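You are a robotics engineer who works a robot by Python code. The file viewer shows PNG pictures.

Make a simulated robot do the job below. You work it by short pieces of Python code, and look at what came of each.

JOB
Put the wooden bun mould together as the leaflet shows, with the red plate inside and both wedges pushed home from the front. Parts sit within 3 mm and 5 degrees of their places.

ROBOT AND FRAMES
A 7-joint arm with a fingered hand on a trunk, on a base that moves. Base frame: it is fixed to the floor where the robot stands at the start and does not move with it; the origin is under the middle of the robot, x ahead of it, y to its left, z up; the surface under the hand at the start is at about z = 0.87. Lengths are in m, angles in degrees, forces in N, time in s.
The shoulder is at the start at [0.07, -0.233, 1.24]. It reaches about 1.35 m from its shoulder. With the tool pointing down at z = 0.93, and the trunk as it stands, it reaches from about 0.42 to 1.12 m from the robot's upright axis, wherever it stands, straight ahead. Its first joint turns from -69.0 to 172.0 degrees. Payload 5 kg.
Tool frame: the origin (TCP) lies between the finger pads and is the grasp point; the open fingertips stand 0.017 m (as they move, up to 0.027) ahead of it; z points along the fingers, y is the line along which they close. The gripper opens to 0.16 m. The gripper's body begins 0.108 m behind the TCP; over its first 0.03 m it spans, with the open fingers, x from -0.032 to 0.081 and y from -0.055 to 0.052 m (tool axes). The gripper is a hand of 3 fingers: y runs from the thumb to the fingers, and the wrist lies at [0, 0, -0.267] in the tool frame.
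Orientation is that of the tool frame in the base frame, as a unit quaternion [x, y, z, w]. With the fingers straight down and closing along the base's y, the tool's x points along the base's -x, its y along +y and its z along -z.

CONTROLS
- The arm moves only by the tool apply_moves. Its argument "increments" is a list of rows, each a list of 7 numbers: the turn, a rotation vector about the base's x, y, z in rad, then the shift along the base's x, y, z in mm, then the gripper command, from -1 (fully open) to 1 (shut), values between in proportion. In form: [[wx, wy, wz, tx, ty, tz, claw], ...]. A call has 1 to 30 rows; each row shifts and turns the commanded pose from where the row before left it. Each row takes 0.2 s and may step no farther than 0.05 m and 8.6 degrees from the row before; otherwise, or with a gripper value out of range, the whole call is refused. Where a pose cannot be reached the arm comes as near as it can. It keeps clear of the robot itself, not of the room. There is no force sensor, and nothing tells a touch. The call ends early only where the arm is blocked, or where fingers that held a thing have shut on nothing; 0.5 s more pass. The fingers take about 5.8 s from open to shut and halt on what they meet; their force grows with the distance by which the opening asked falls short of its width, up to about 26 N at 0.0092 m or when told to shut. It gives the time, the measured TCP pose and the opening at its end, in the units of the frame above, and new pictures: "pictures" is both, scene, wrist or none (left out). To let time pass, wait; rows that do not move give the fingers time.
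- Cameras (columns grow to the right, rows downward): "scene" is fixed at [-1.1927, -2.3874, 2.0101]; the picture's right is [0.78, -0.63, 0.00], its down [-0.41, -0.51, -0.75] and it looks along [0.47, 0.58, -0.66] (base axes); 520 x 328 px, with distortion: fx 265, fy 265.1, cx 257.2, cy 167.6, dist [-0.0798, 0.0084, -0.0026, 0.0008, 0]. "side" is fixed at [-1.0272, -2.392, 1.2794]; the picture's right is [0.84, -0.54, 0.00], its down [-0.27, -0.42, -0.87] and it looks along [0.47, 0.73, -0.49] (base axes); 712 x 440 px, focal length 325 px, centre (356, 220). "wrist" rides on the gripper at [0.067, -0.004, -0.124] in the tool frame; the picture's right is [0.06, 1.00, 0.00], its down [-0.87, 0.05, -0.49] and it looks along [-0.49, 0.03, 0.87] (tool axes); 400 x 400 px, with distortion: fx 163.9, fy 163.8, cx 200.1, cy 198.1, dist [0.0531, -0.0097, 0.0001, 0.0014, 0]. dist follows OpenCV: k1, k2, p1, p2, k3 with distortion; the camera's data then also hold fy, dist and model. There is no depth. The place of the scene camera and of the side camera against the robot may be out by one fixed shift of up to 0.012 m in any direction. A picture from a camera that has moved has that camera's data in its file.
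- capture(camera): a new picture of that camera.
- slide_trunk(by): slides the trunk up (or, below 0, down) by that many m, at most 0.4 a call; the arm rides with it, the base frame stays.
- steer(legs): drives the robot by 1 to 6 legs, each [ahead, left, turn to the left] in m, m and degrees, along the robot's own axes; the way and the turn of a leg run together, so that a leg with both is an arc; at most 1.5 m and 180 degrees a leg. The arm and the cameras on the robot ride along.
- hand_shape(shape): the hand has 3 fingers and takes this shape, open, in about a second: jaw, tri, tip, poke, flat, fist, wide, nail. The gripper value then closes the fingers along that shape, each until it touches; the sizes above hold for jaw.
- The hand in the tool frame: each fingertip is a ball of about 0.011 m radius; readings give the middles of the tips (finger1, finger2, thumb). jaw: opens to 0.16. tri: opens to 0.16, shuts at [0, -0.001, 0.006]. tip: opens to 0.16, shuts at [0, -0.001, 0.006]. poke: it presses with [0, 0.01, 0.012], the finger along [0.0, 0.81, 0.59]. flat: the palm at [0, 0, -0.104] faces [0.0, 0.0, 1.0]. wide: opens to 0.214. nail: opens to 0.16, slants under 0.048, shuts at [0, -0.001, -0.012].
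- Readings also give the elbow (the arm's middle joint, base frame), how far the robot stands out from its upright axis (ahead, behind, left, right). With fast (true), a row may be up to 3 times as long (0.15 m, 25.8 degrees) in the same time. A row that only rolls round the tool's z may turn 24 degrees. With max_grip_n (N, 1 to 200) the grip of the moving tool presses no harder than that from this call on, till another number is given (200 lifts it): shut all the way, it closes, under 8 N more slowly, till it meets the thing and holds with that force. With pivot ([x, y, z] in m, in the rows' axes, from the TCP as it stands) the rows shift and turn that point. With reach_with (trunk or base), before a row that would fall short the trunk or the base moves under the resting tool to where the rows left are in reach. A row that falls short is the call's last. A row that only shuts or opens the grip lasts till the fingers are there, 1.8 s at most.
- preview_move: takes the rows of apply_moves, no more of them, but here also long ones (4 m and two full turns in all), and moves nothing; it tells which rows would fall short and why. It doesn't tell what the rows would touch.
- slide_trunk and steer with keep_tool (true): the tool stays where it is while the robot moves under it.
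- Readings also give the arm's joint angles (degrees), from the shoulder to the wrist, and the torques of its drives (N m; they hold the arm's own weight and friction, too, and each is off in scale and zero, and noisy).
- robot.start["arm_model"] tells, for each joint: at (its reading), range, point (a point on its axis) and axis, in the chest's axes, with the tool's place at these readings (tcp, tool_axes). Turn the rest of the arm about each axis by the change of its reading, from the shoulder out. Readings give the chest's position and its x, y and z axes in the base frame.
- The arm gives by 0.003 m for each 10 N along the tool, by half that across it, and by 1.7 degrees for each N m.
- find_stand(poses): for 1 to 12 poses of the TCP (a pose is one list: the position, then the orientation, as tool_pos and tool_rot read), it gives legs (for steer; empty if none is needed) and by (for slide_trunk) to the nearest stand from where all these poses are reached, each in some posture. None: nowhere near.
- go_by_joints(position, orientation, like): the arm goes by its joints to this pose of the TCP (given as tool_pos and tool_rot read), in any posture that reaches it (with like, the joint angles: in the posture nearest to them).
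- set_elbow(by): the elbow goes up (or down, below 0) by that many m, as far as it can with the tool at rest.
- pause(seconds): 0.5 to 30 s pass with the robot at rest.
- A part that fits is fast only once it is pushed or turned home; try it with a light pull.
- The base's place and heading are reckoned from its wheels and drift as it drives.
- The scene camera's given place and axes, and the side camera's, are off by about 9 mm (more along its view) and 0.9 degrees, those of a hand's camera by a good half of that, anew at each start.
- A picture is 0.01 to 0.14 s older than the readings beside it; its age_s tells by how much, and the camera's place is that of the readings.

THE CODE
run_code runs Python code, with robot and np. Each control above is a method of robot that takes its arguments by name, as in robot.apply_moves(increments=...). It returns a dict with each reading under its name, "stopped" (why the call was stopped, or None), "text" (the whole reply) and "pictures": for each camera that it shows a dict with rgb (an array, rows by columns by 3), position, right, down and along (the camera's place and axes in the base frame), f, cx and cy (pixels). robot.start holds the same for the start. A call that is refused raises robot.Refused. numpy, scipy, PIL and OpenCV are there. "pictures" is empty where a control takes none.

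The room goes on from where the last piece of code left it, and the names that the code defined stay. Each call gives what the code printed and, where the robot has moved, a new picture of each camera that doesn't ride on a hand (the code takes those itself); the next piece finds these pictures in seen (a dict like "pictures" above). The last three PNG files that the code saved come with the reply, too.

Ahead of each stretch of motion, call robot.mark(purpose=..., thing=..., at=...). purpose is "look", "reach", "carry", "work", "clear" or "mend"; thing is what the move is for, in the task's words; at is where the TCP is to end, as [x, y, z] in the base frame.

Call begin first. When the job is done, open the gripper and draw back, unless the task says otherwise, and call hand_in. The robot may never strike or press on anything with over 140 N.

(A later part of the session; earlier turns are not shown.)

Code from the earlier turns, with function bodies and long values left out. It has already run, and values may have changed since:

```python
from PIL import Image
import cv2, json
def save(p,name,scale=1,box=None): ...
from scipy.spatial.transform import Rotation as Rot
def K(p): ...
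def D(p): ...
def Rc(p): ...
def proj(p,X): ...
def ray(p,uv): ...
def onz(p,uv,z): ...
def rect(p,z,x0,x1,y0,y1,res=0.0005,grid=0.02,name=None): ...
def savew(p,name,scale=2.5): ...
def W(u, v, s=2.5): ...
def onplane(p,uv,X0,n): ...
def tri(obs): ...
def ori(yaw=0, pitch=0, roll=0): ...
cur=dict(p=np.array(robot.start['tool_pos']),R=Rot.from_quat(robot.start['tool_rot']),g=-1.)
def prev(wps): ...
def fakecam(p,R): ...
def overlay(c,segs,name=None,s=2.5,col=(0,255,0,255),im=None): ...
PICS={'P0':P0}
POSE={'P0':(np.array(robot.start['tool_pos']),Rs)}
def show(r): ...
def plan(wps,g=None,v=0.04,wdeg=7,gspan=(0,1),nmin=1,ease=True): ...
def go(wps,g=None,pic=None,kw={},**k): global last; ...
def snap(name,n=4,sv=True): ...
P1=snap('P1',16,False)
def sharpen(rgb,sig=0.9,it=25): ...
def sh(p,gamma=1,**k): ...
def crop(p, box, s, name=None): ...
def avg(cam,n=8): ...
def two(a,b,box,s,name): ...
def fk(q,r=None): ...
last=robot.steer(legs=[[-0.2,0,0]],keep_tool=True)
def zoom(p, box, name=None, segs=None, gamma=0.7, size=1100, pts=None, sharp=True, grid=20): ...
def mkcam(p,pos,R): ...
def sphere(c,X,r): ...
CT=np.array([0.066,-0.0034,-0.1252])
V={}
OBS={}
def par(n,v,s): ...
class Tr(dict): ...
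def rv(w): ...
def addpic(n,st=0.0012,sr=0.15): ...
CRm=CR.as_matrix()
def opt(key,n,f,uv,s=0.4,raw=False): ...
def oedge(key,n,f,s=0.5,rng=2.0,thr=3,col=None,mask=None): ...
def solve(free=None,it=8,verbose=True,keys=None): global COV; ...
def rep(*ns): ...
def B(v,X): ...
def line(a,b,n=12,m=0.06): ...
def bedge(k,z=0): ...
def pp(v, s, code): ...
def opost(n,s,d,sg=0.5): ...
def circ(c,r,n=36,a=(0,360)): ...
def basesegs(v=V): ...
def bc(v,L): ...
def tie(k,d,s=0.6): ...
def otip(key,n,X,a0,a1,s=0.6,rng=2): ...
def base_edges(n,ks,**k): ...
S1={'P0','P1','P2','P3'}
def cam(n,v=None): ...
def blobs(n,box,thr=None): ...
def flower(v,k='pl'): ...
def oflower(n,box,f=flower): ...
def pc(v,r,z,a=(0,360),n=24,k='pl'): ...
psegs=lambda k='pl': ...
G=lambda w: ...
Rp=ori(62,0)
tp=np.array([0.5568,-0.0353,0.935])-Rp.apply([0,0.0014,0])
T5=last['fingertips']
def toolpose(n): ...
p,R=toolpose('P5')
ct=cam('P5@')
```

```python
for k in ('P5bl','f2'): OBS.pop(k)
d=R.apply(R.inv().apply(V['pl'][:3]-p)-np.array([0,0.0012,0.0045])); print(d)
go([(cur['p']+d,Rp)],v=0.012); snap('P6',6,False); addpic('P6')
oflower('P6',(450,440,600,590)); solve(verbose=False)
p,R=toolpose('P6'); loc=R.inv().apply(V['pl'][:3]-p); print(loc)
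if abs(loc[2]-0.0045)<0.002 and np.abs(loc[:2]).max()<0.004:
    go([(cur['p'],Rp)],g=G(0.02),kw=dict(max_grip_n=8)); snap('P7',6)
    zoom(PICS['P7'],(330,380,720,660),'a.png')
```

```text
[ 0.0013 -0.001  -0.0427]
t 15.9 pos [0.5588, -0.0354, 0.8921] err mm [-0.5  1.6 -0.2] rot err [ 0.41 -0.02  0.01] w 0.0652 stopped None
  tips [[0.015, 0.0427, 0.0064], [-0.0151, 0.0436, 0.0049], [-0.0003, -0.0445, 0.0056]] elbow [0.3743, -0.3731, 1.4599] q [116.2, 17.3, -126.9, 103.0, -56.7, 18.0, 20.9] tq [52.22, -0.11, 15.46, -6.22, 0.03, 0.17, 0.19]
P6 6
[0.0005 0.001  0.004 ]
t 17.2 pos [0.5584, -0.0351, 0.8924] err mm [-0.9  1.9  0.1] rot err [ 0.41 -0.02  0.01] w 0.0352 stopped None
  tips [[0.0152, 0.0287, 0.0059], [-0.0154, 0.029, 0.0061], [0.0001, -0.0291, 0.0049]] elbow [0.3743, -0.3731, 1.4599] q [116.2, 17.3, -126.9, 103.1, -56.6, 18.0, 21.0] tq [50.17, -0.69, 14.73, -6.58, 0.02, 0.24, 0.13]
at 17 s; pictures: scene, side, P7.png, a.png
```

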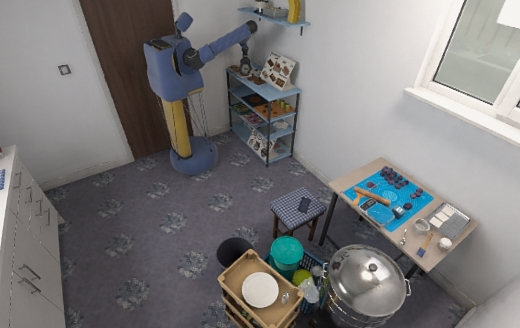

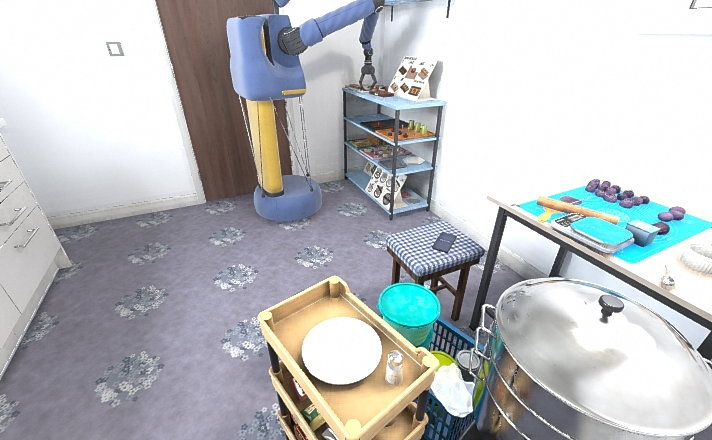

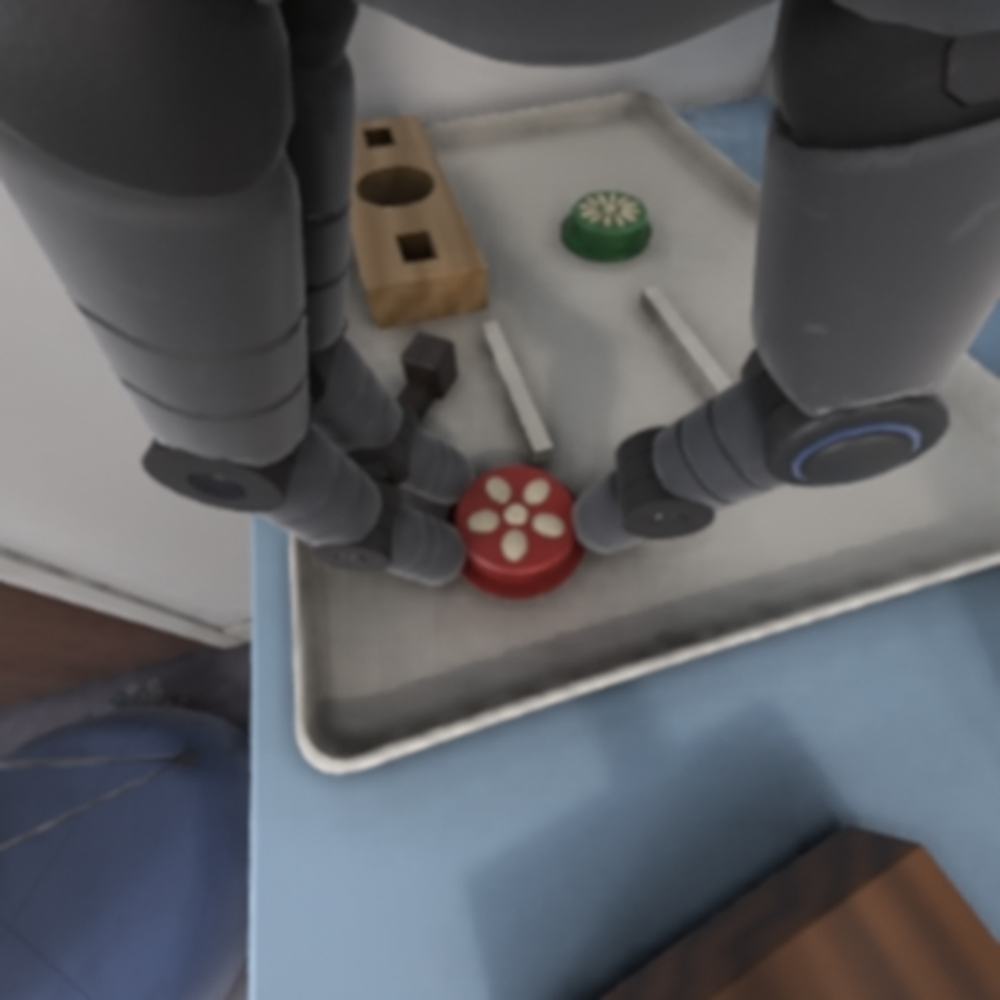

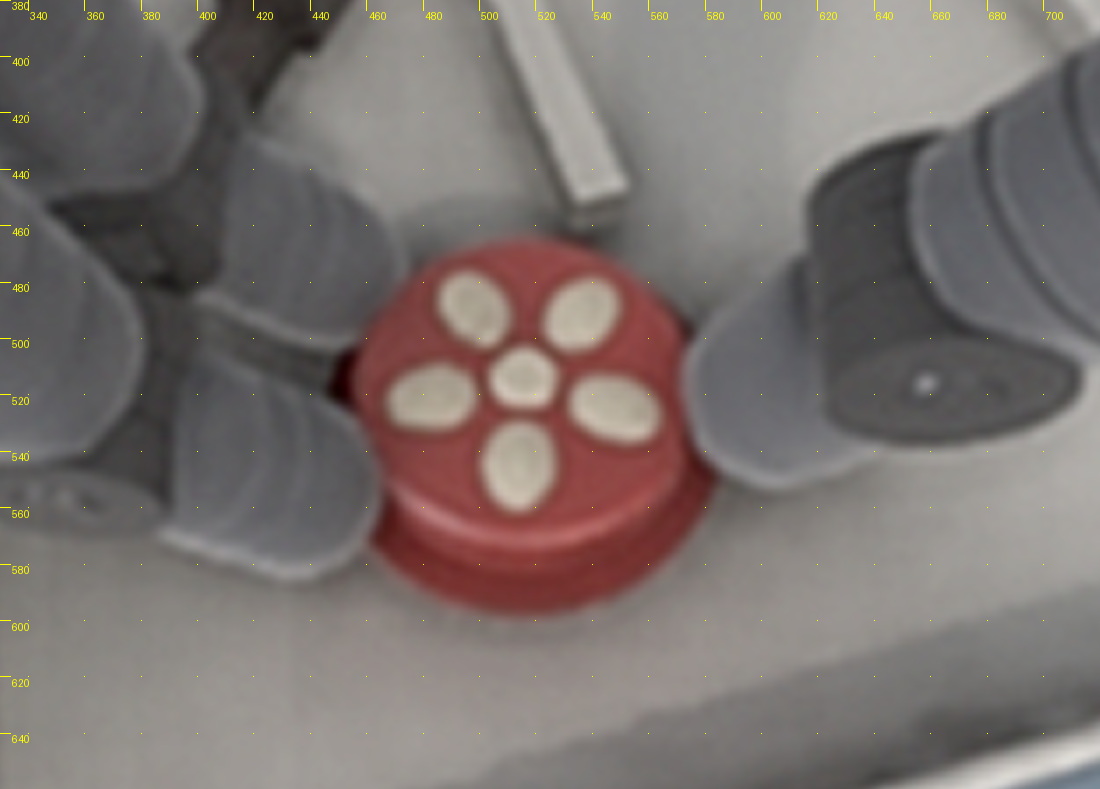

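```python
Rq=ori(90.8,0); tp=np.array([V['base'][0],V['base'][1],0.923])-Rq.apply([0,0.002,0])
robot.mark(purpose='carry',thing='red plate',at=[float(tp[0]),float(tp[1]),0.911])
c0=cur['p'].copy()
go([(c0+[0,0,0.03],Rp),([c0[0],-0.085,0.98],ori(72,0)),([tp[0],-0.225,0.98],Rq),(tp+[0,0,0.03],Rq),(tp,Rq)],v=0.025)
snap('P8',8); addpic('P8')
zoom(cam('P8'),(330,330,720,800),'a.png',basesegs(),size=975)
```

```text
t 18.5 pos [0.5587, -0.0454, 0.9458] err mm [  4.4 198.   22.8] rot err [  0.33  -0.16 -25.3 ] w 0.0209 stopped stopped in row 5: the held thing left the tool; the commanded pose is now the measured one
  tips [[0.0149, 0.0209, 0.0056], [-0.0152, 0.0212, 0.0061], [-0.0003, -0.0209, 0.0041]] elbow [0.354, -0.3803, 1.4975] q [120.6, 18.3, -126.5, 104.1, -58.0, 21.6, 17.3] tq [51.52, -0.91, 15.92, -7.93, 0.0, 0.1, 0.23]
clock: 18.5
tool_pos: [0.5587, -0.0454, 0.9458]
tool_rot: [-0.541, 0.841, 0.001, 0.003]
width: 0.0209
shape: jaw
fingertips: [[0.0149, 0.0209, 0.0056], [-0.0152, 0.0212, 0.0061], [-0.0003, -0.0209, 0.0041]]
joint angles: [120.6, 18.3, -126.5, 104.1, -58.0, 21.6, 17.3]
joint torques: [51.52, -0.91, 15.92, -7.93, 0.0, 0.1, 0.23]
elbow: [0.354, -0.3803, 1.4975]
joints allow a turn about the tool's z of: [160.0, -190.0]
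trunk travel left (down, up): [-0.631, 0.309]
robot x, y, heading: [-0.1985, -0.0001, 0.0]
stands out: [0.829, 0.28, 0.28, 0.475]
chest position: [-0.1896, -0.0044, 1.2402]
chest axes: [[1.0, -0.0007, -0.0045], [0.0007, 1.0, 0.0027], [0.0045, -0.0027, 1.0]]
stopped in row 5: the held thing left the tool; the commanded pose is now the measured one
at 18 s; pictures: scene, side, P8.png, a.png
```

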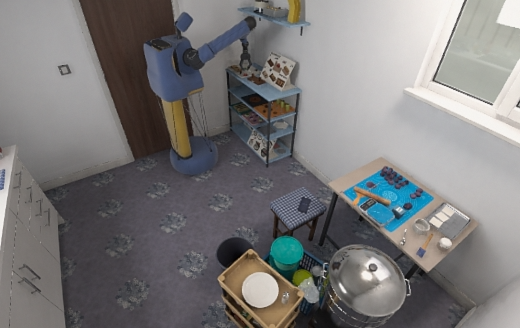

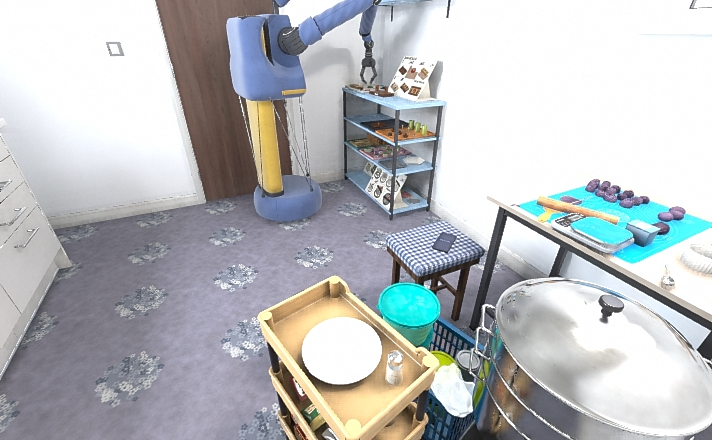

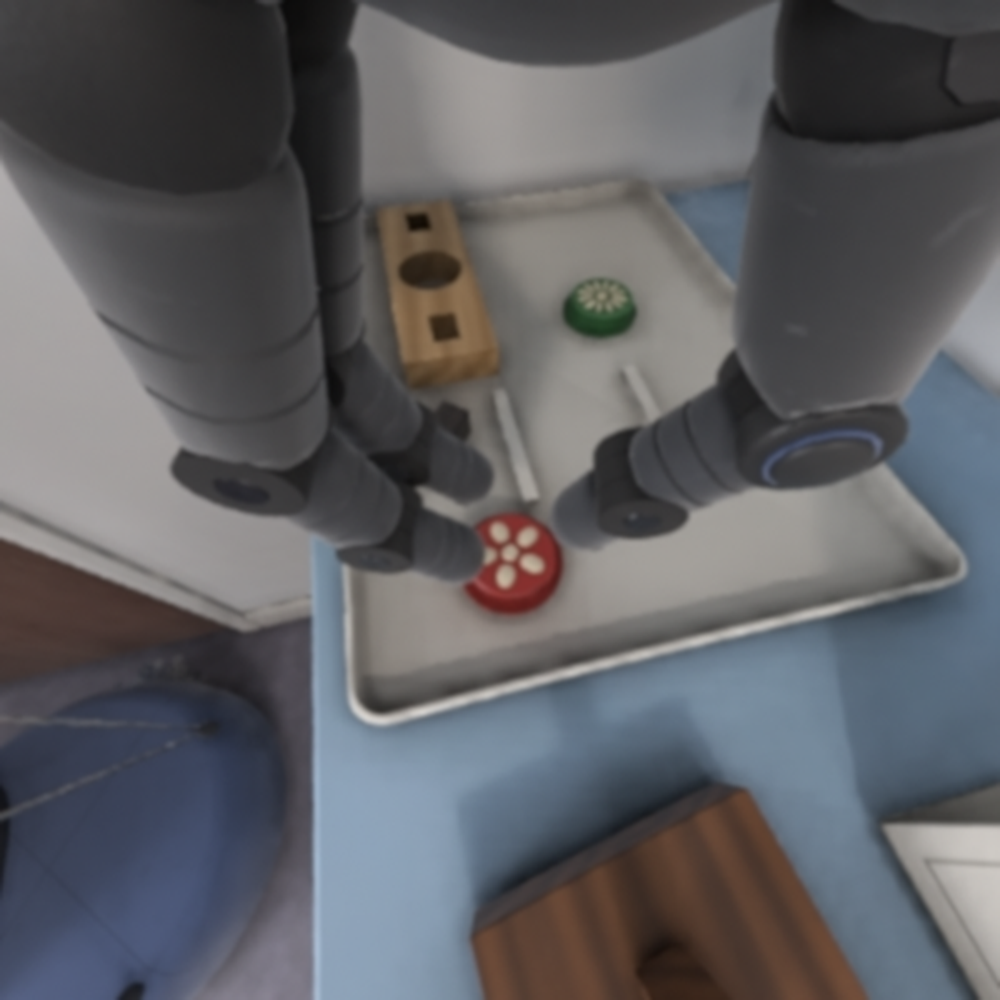

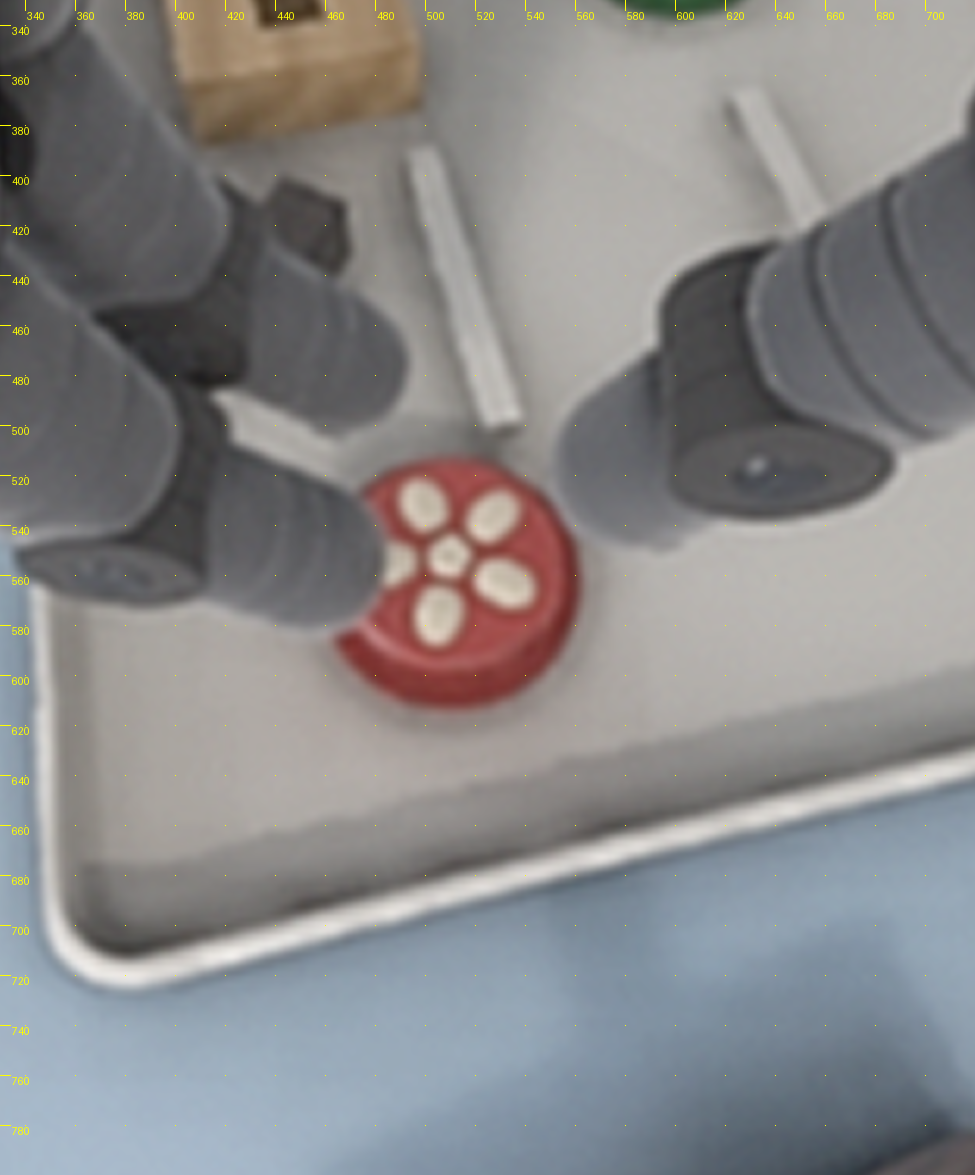

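```python
addpic('P7')
par('pl7',V['pl'],[.004,.004,.003,.2]); par('pl8',V['pl'],[.01,.01,.003,.3])
OBS['plz']=lambda v:np.array([v['pl8'][2]-v['pl'][2]])/0.0001
oflower('P8',(486,515,560,605),lambda v:flower(v,'pl8'))
oedge('P8bK','P8',bedge('K'),col=[1,0,-1],thr=5,rng=3); oedge('P8bF','P8',bedge('F'),col=[1,0,-1],thr=5,rng=3)
opt('P8c','P8',lambda v:bc(v,[(-1,1,0),(1,1,0)]),[(472,937),(748,789)],0.7)
solve(); rep('pl','pl8','cP6','cP8')
c=V['pl'][:3]
S=[circ(c-[0,0,z],r) for r,z in ((0.021,0.001),(0.021,0.010),(0.0253,0.010),(0.0253,0.014))]
a=zoom(cam('P6'),(430,445,610,615),None,None,size=720,gamma=0.5); b=zoom(cam('P6'),(430,445,610,615),None,S,size=720,gamma=0.5)
Image.fromarray(np.hstack([a,b])).save('a.png')
zoom(cam('P6'),(540,175,680,280),'b.png',size=980,gamma=0.5)
zoom(P1,(290,385,430,540),'c.png',size=840,gamma=0.6)
```

```text
P8 5
{'P2post1': 1.3, 'P2post-1': 1.2, 'P3c': 1.1, 'f2_5': 1.2}
pl [ 558.6  -35.8  888.3 1704.3] +- [0.7 0.8 1.4 6. ]
pl8 [ 558.7  -37.3  888.3 1649.1] +- [ 0.8  1.   1.4 13.8]
cP6 [ 0.   0.5  0.5  0.4 -0.1  0.2] +- [0.7 0.7 0.9 2.5 2.5 2.5]
cP8 [-0.4 -0.3  0.6 -0.5  0.4  0.4] +- [0.8 0.8 0.8 2.5 2.5 2.4]
at 18 s; pictures: a.png, b.png, c.png
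```

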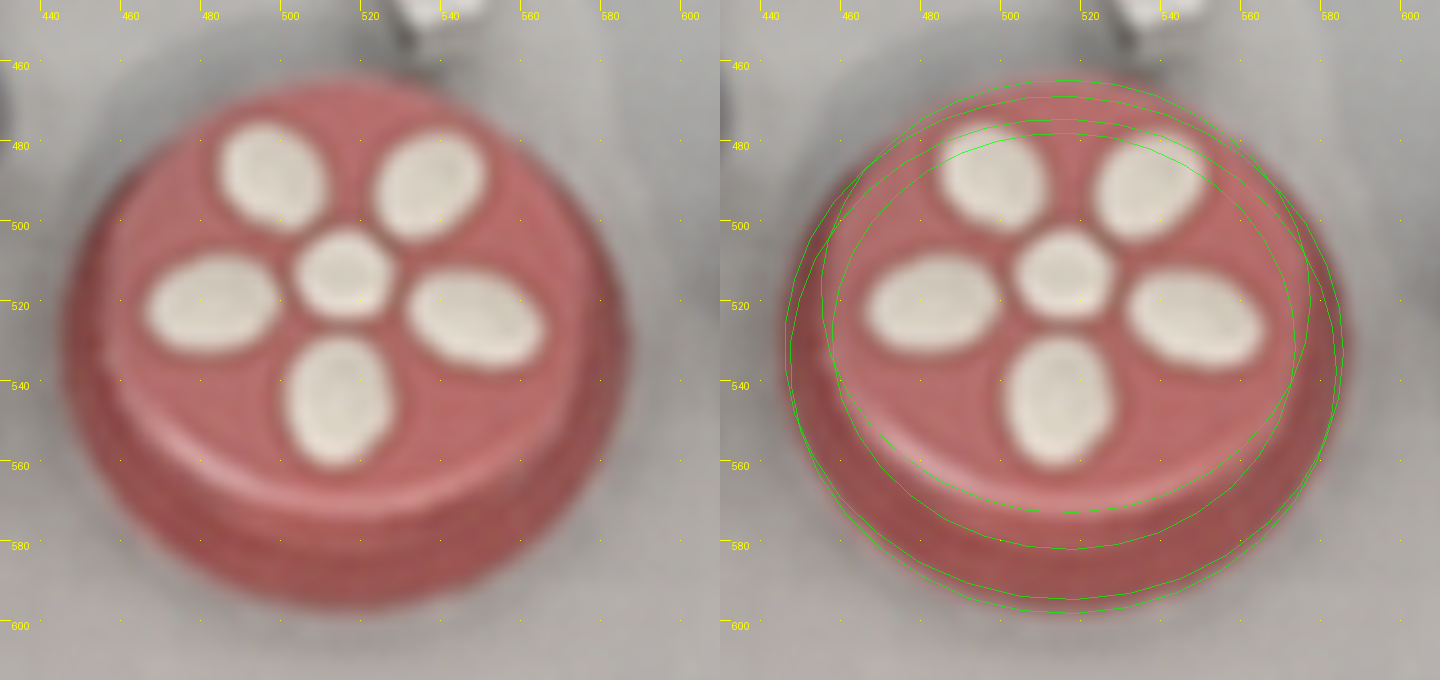

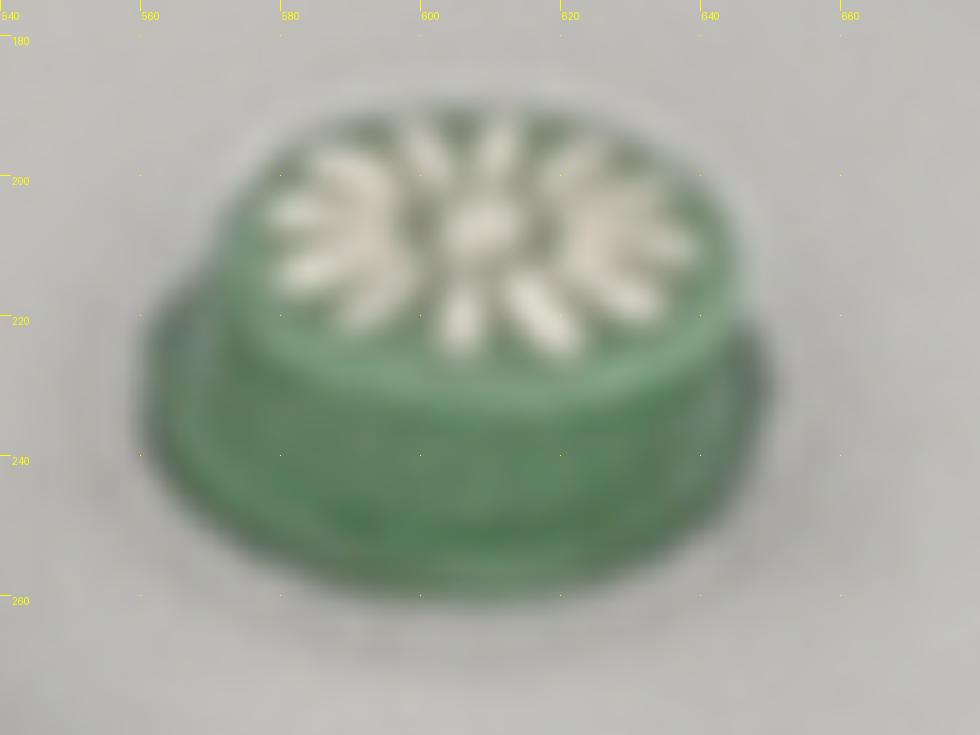

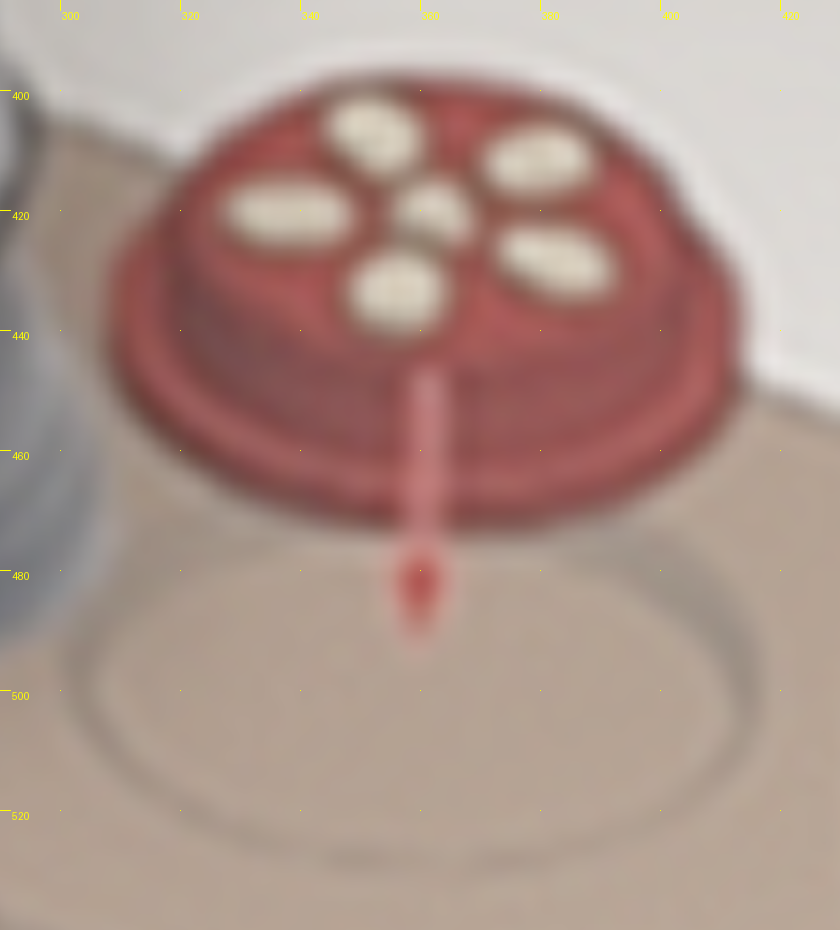

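```python
Rp=ori(59,0); tp=np.array([V['pl8'][0],V['pl8'][1],0.915])
robot.mark(purpose='mend',thing='red plate',at=[float(tp[0]),float(tp[1]),0.88])
last=robot.hand_shape(shape='nail'); print(last['text']); cur['g']=-1.
go([(tp,Rp)],g=G(0.048),nmin=16,kw=dict(max_grip_n=200)); snap('P9',8); addpic('P9')
zoom(cam('P9'),(300,400,740,720),'a.png',psegs('pl8'),size=1100)
sd2=avg('side'); save(sd2,'b.png',14,(340,40,400,105))
```

```text
clock: 19.4
tool_pos: [0.5588, -0.0452, 0.9454]
tool_rot: [-0.54, 0.842, 0.001, 0.003]
width: 0.1589
shape: nail
fingertips: [[0.0151, 0.0869, 0.0082], [-0.0148, 0.0848, 0.0084], [0.0001, -0.0892, 0.0061]]
joint angles: [120.5, 18.3, -126.4, 104.1, -58.1, 21.6, 17.3]
joint torques: [51.5, -1.53, 15.75, -7.83, -0.08, 0.22, 0.26]
elbow: [0.354, -0.3803, 1.4975]
trunk travel left (down, up): [-0.631, 0.309]
robot x, y, heading: [-0.1985, -0.0001, 0.0]
stands out: [0.854, 0.28, 0.28, 0.475]
chest position: [-0.1892, -0.0043, 1.2404]
chest axes: [[1.0, -0.0008, -0.0049], [0.0008, 1.0, 0.0026], [0.0049, -0.0026, 1.0]]
t 23.1 pos [0.5574, -0.0372, 0.9153] err mm [-1.3  0.1  0.3] rot err [ 0.17 -0.3   0.18] w 0.0519 stopped None
  tips [[0.0153, 0.0352, -0.0112], [-0.0148, 0.0355, -0.0112], [-0.0003, -0.0385, -0.0095]] elbow [0.3683, -0.376, 1.4716] q [117.5, 17.7, -125.7, 103.5, -58.3, 19.0, 23.7] tq [52.5, -1.06, 16.41, -6.84, -0.1, 0.22, 0.2]
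at 23 s; pictures: scene, side, P9.png, a.png, b.png
```

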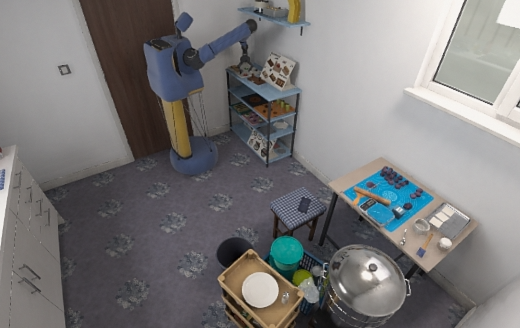

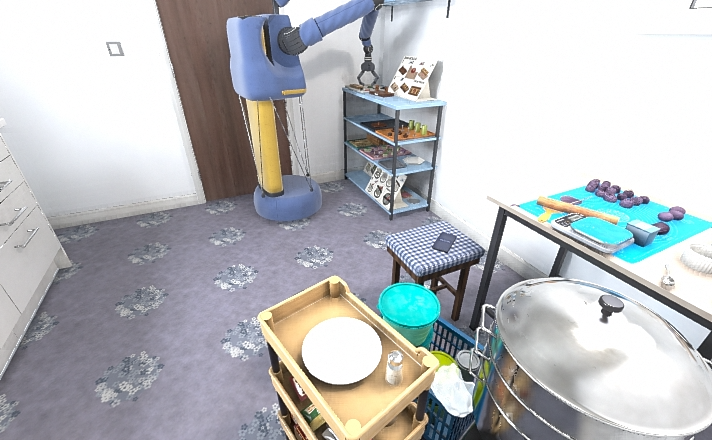

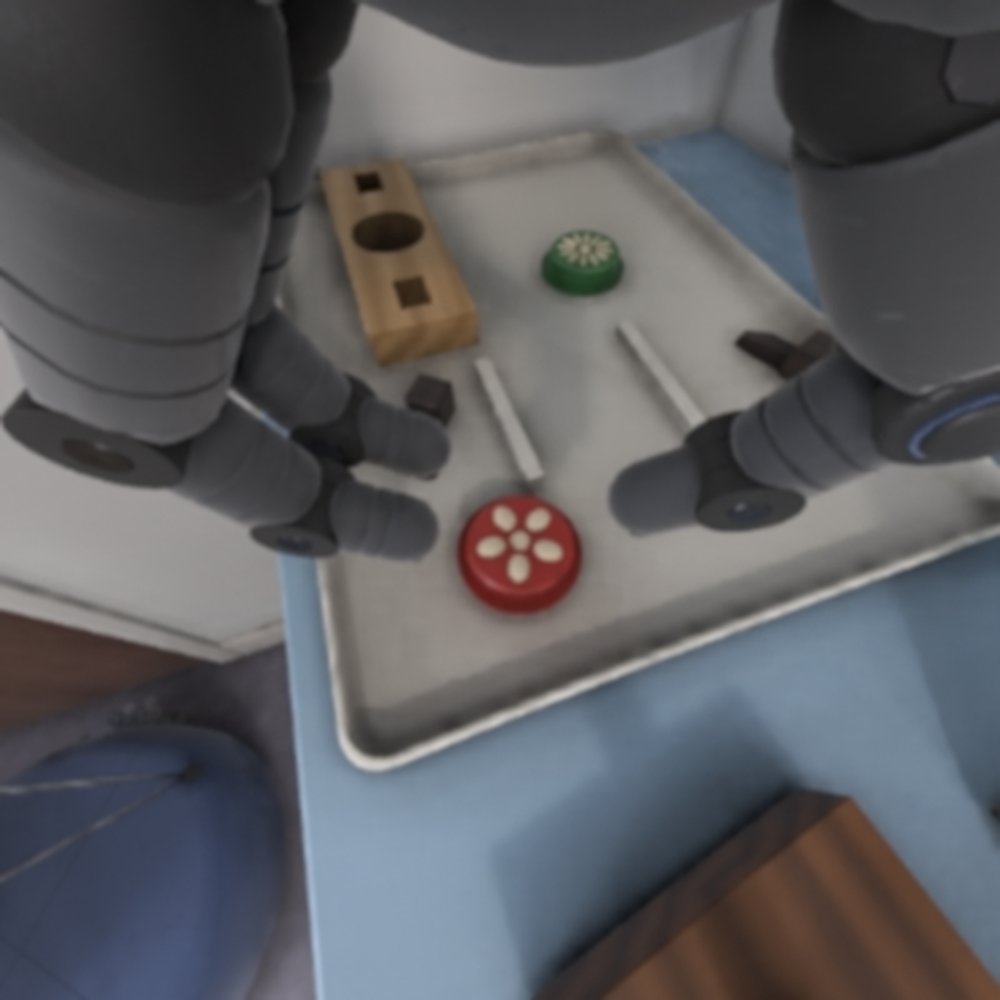

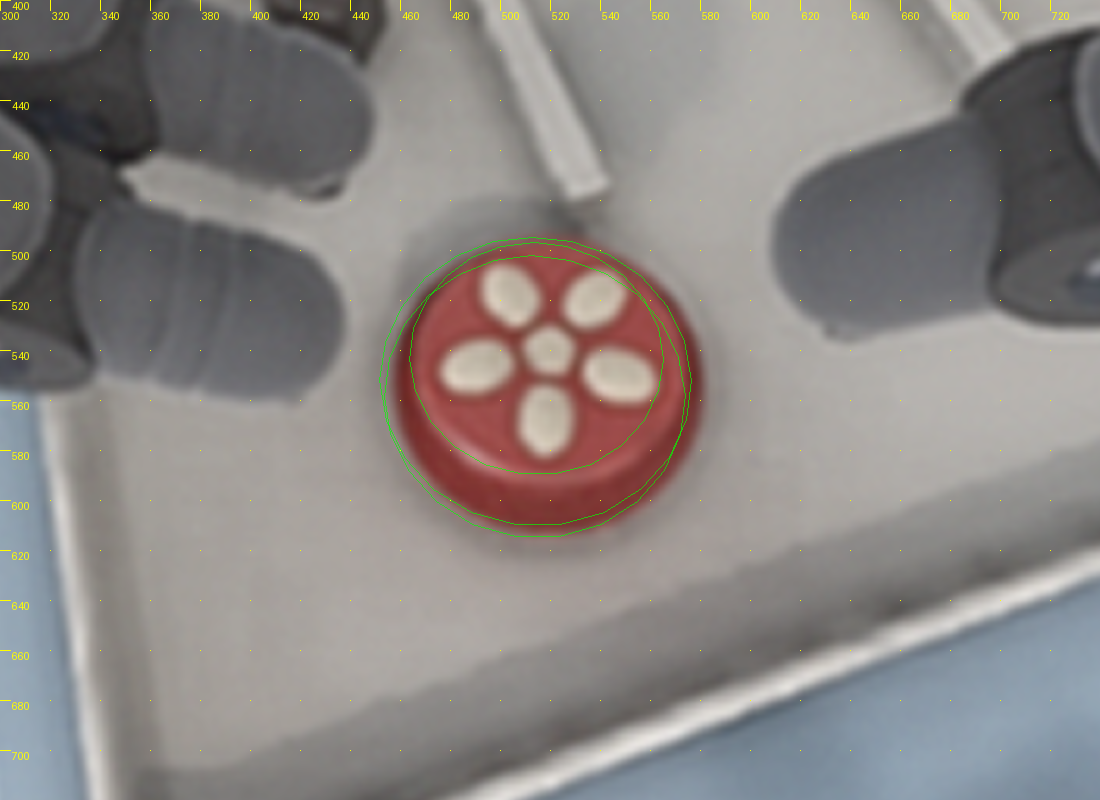

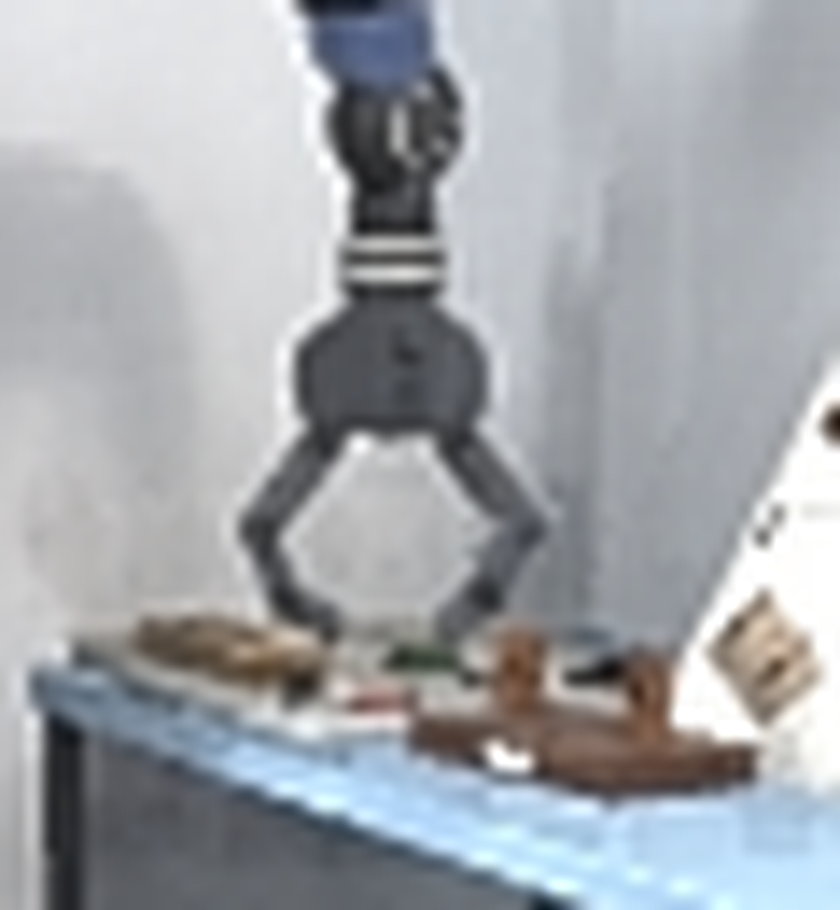

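```python
snap('P9',24,False)
oflower('P9',(460,495,582,612),lambda v:flower(v,'pl8'))
oedge('P9bK','P9',bedge('K'),col=[1,0,-1],thr=5,rng=3)
T9=last['fingertips']
for i in range(2):
    otip('f1_9','P9',T9[0],-70,50,rng=3); otip('f2_9','P9',T9[1],0,40,rng=3); otip('th_9','P9',T9[2],130,240,rng=3); solve(verbose=i==1)
rep('pl8','cP9','het','her','f1_9','f2_9','th_9','tipr')
ct=cam('P9@')
def tipax(X,s): X=np.array(X); return [sphere(ct,X,0.0105),[X,X+[0,0,0.012]],[X+[-0.006,0,0.012],X+[0.006,0,0.012]],[X+[0,0,0.012],X+[0,s*0.01,0.012]]]
zoom(ct,(590,400,830,560),'a.png',tipax(V['th_9'],1),size=1440,gamma=0.55)
zoom(ct,(240,370,470,580),'b.png',tipax(V['f1_9'],-1)+tipax(V['f2_9'],-1),size=1150,gamma=0.55)
for nm,uv,x in (('thDIP',(745,510),0.013),('thPIP',(968,432),0.016),('f1DIP',(293,541),0.028),('f1PIP',(97,452),0.031),('nail',(630,533),0.005),('nail',(630,533),0.007)):
    print(nm,onplane(ct,[W(*uv)],np.array([x,0,0]),np.array([1.,0,0])))
c7=cam('P7@')
for nm,uv,x in (('thDIP7',(668,517),0.013),('thPIP7',(858,455),0.016),('f1DIP7',(350,558),0.028),('f1PIP7',(215,487),0.031)):
    print(nm,onplane(c7,[W(*uv)],np.array([x,0,0]),np.array([1.,0,0])))
```

```text
P9 6
{'P2post1': 1.3, 'P2post-1': 1.2, 'P3c': 1.1, 'f2_5': 1.2}
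pl8 [ 559.2  -37.5  888.3 1648.8] +- [0.7 0.9 1.3 8.6]
cP9 [-1.2  0.3  0.6 -0.4  0.5  1.8] +- [0.7 0.8 0.9 2.4 2.5 2.2]
het [ 4.8 -2.   4.2] +- [0.5 0.4 0.7]
her [ 4.4 12.8  6.9] +- [2.7 2.6 2.6]
f1_9 [ 15.4  34.8 -11. ] +- [0.4 0.3 0.6]
f2_9 [-14.8  34.8 -11.1] +- [0.5 0.3 0.5]
th_9 [ -0.3 -37.8  -9.4] +- [0.4 0.4 0.5]
tipr [10.4] +- [0.2]
thDIP [[ 0.013  -0.0558 -0.0279]]
thPIP [[ 0.016  -0.073  -0.0628]]
f1DIP [[ 0.028   0.0552 -0.0283]]
f1PIP [[ 0.031   0.0663 -0.0677]]
nail [[ 0.005  -0.0372  0.0052]]
nail [[ 0.007  -0.0359  0.0011]]
thDIP7 [[ 0.013  -0.0391 -0.0222]]
thPIP7 [[ 0.016  -0.0613 -0.0557]]
f1DIP7 [[ 0.028   0.0445 -0.0185]]
f1PIP7 [[ 0.031   0.0541 -0.0585]]
at 23 s; pictures: a.png, b.png
```

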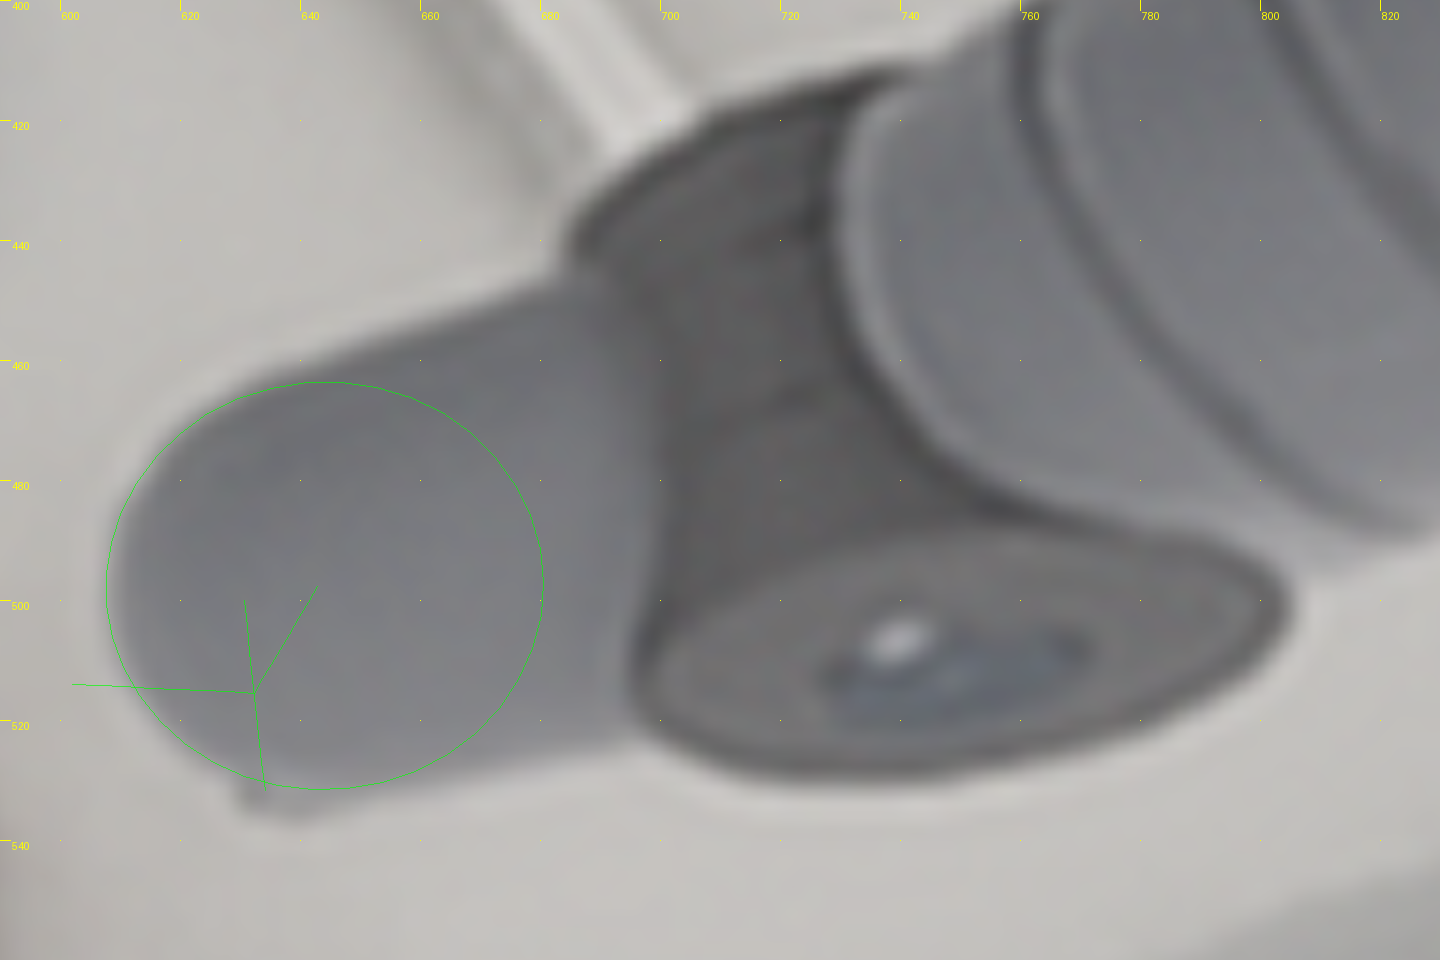

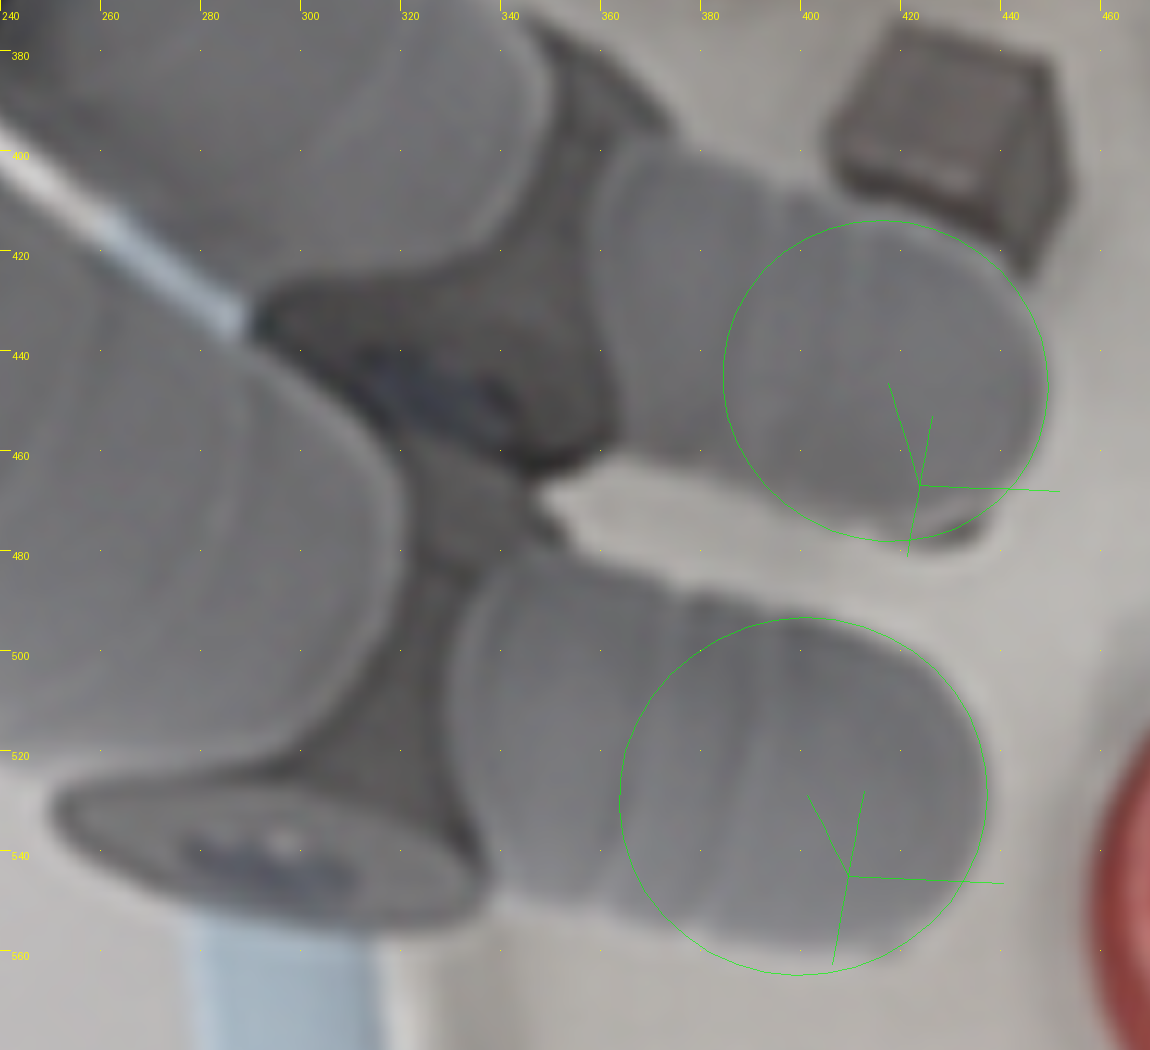

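```python
def flow(a,b,box):
    A=PICS[a]['rgb'][::-1,::-1].mean(2).astype(np.float32); Bm=PICS[b]['rgb'][::-1,::-1].mean(2).astype(np.float32)
    x0,y0,x1,y1=[int(x/2.5) for x in box]; M=np.array([[1,0,x0],[0,1,y0]],np.float32)
    try:
        cc,M=cv2.findTransformECC(A[y0:y1,x0:x1],Bm,M,cv2.MOTION_TRANSLATION,(3,100,1e-6),None,1)
        return np.round((M[:,2]-[x0,y0])*2.5,2),round(cc,3)
    except Exception as e: return None
p,R=toolpose('P9'); loc=R.inv().apply(V['pl8'][:3]-p); print(loc,p)
d=R.apply(loc-np.array([0,0.001,-0.0118])); print(d)
go([(cur['p']+d,Rp)],v=0.009); snap('P10',12); addpic('P10')
print(flow('P9','P10',(700,480,780,525)),flow('P9','P10',(262,515,345,550)))
oflower('P10',(460,465,582,600),lambda v:flower(v,'pl8')); solve(verbose=False)
p,R=toolpose('P10'); loc=R.inv().apply(V['pl8'][:3]-p); print(loc,p)
ct=cam('P10@'); zoom(ct,(300,380,740,640),'a.png',[sphere(ct,V[k],0.0104) for k in('f1_9','f2_9','th_9')],size=1320,gamma=0.6)
```

```text
[-0.0002 -0.0007  0.0276] [ 0.5584 -0.0374  0.916 ]
[ 0.0017 -0.0005 -0.0394]
t 24.7 pos [0.5601, -0.039, 0.8756] err mm [-0.3 -1.2  0. ] rot err [ 0.1   0.06 -0.33] w 0.0488 stopped None
  tips [[0.0151, 0.0335, -0.012], [-0.0149, 0.0345, -0.0121], [0.0003, -0.0357, -0.0132]] elbow [0.3808, -0.3702, 1.4499] q [114.8, 17.1, -127.1, 102.7, -56.6, 16.8, 24.0] tq [54.43, 0.12, 15.77, -6.34, 0.01, 0.13, 0.21]
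(array([30.15, 35.81]), 0.625) (array([-1.05, -0.59]), 0.938)
P10 4
[ 0.0002  0.0012 -0.0123] [ 0.5604 -0.038   0.8759]
at 25 s; pictures: scene, side, P10.png, a.png
```

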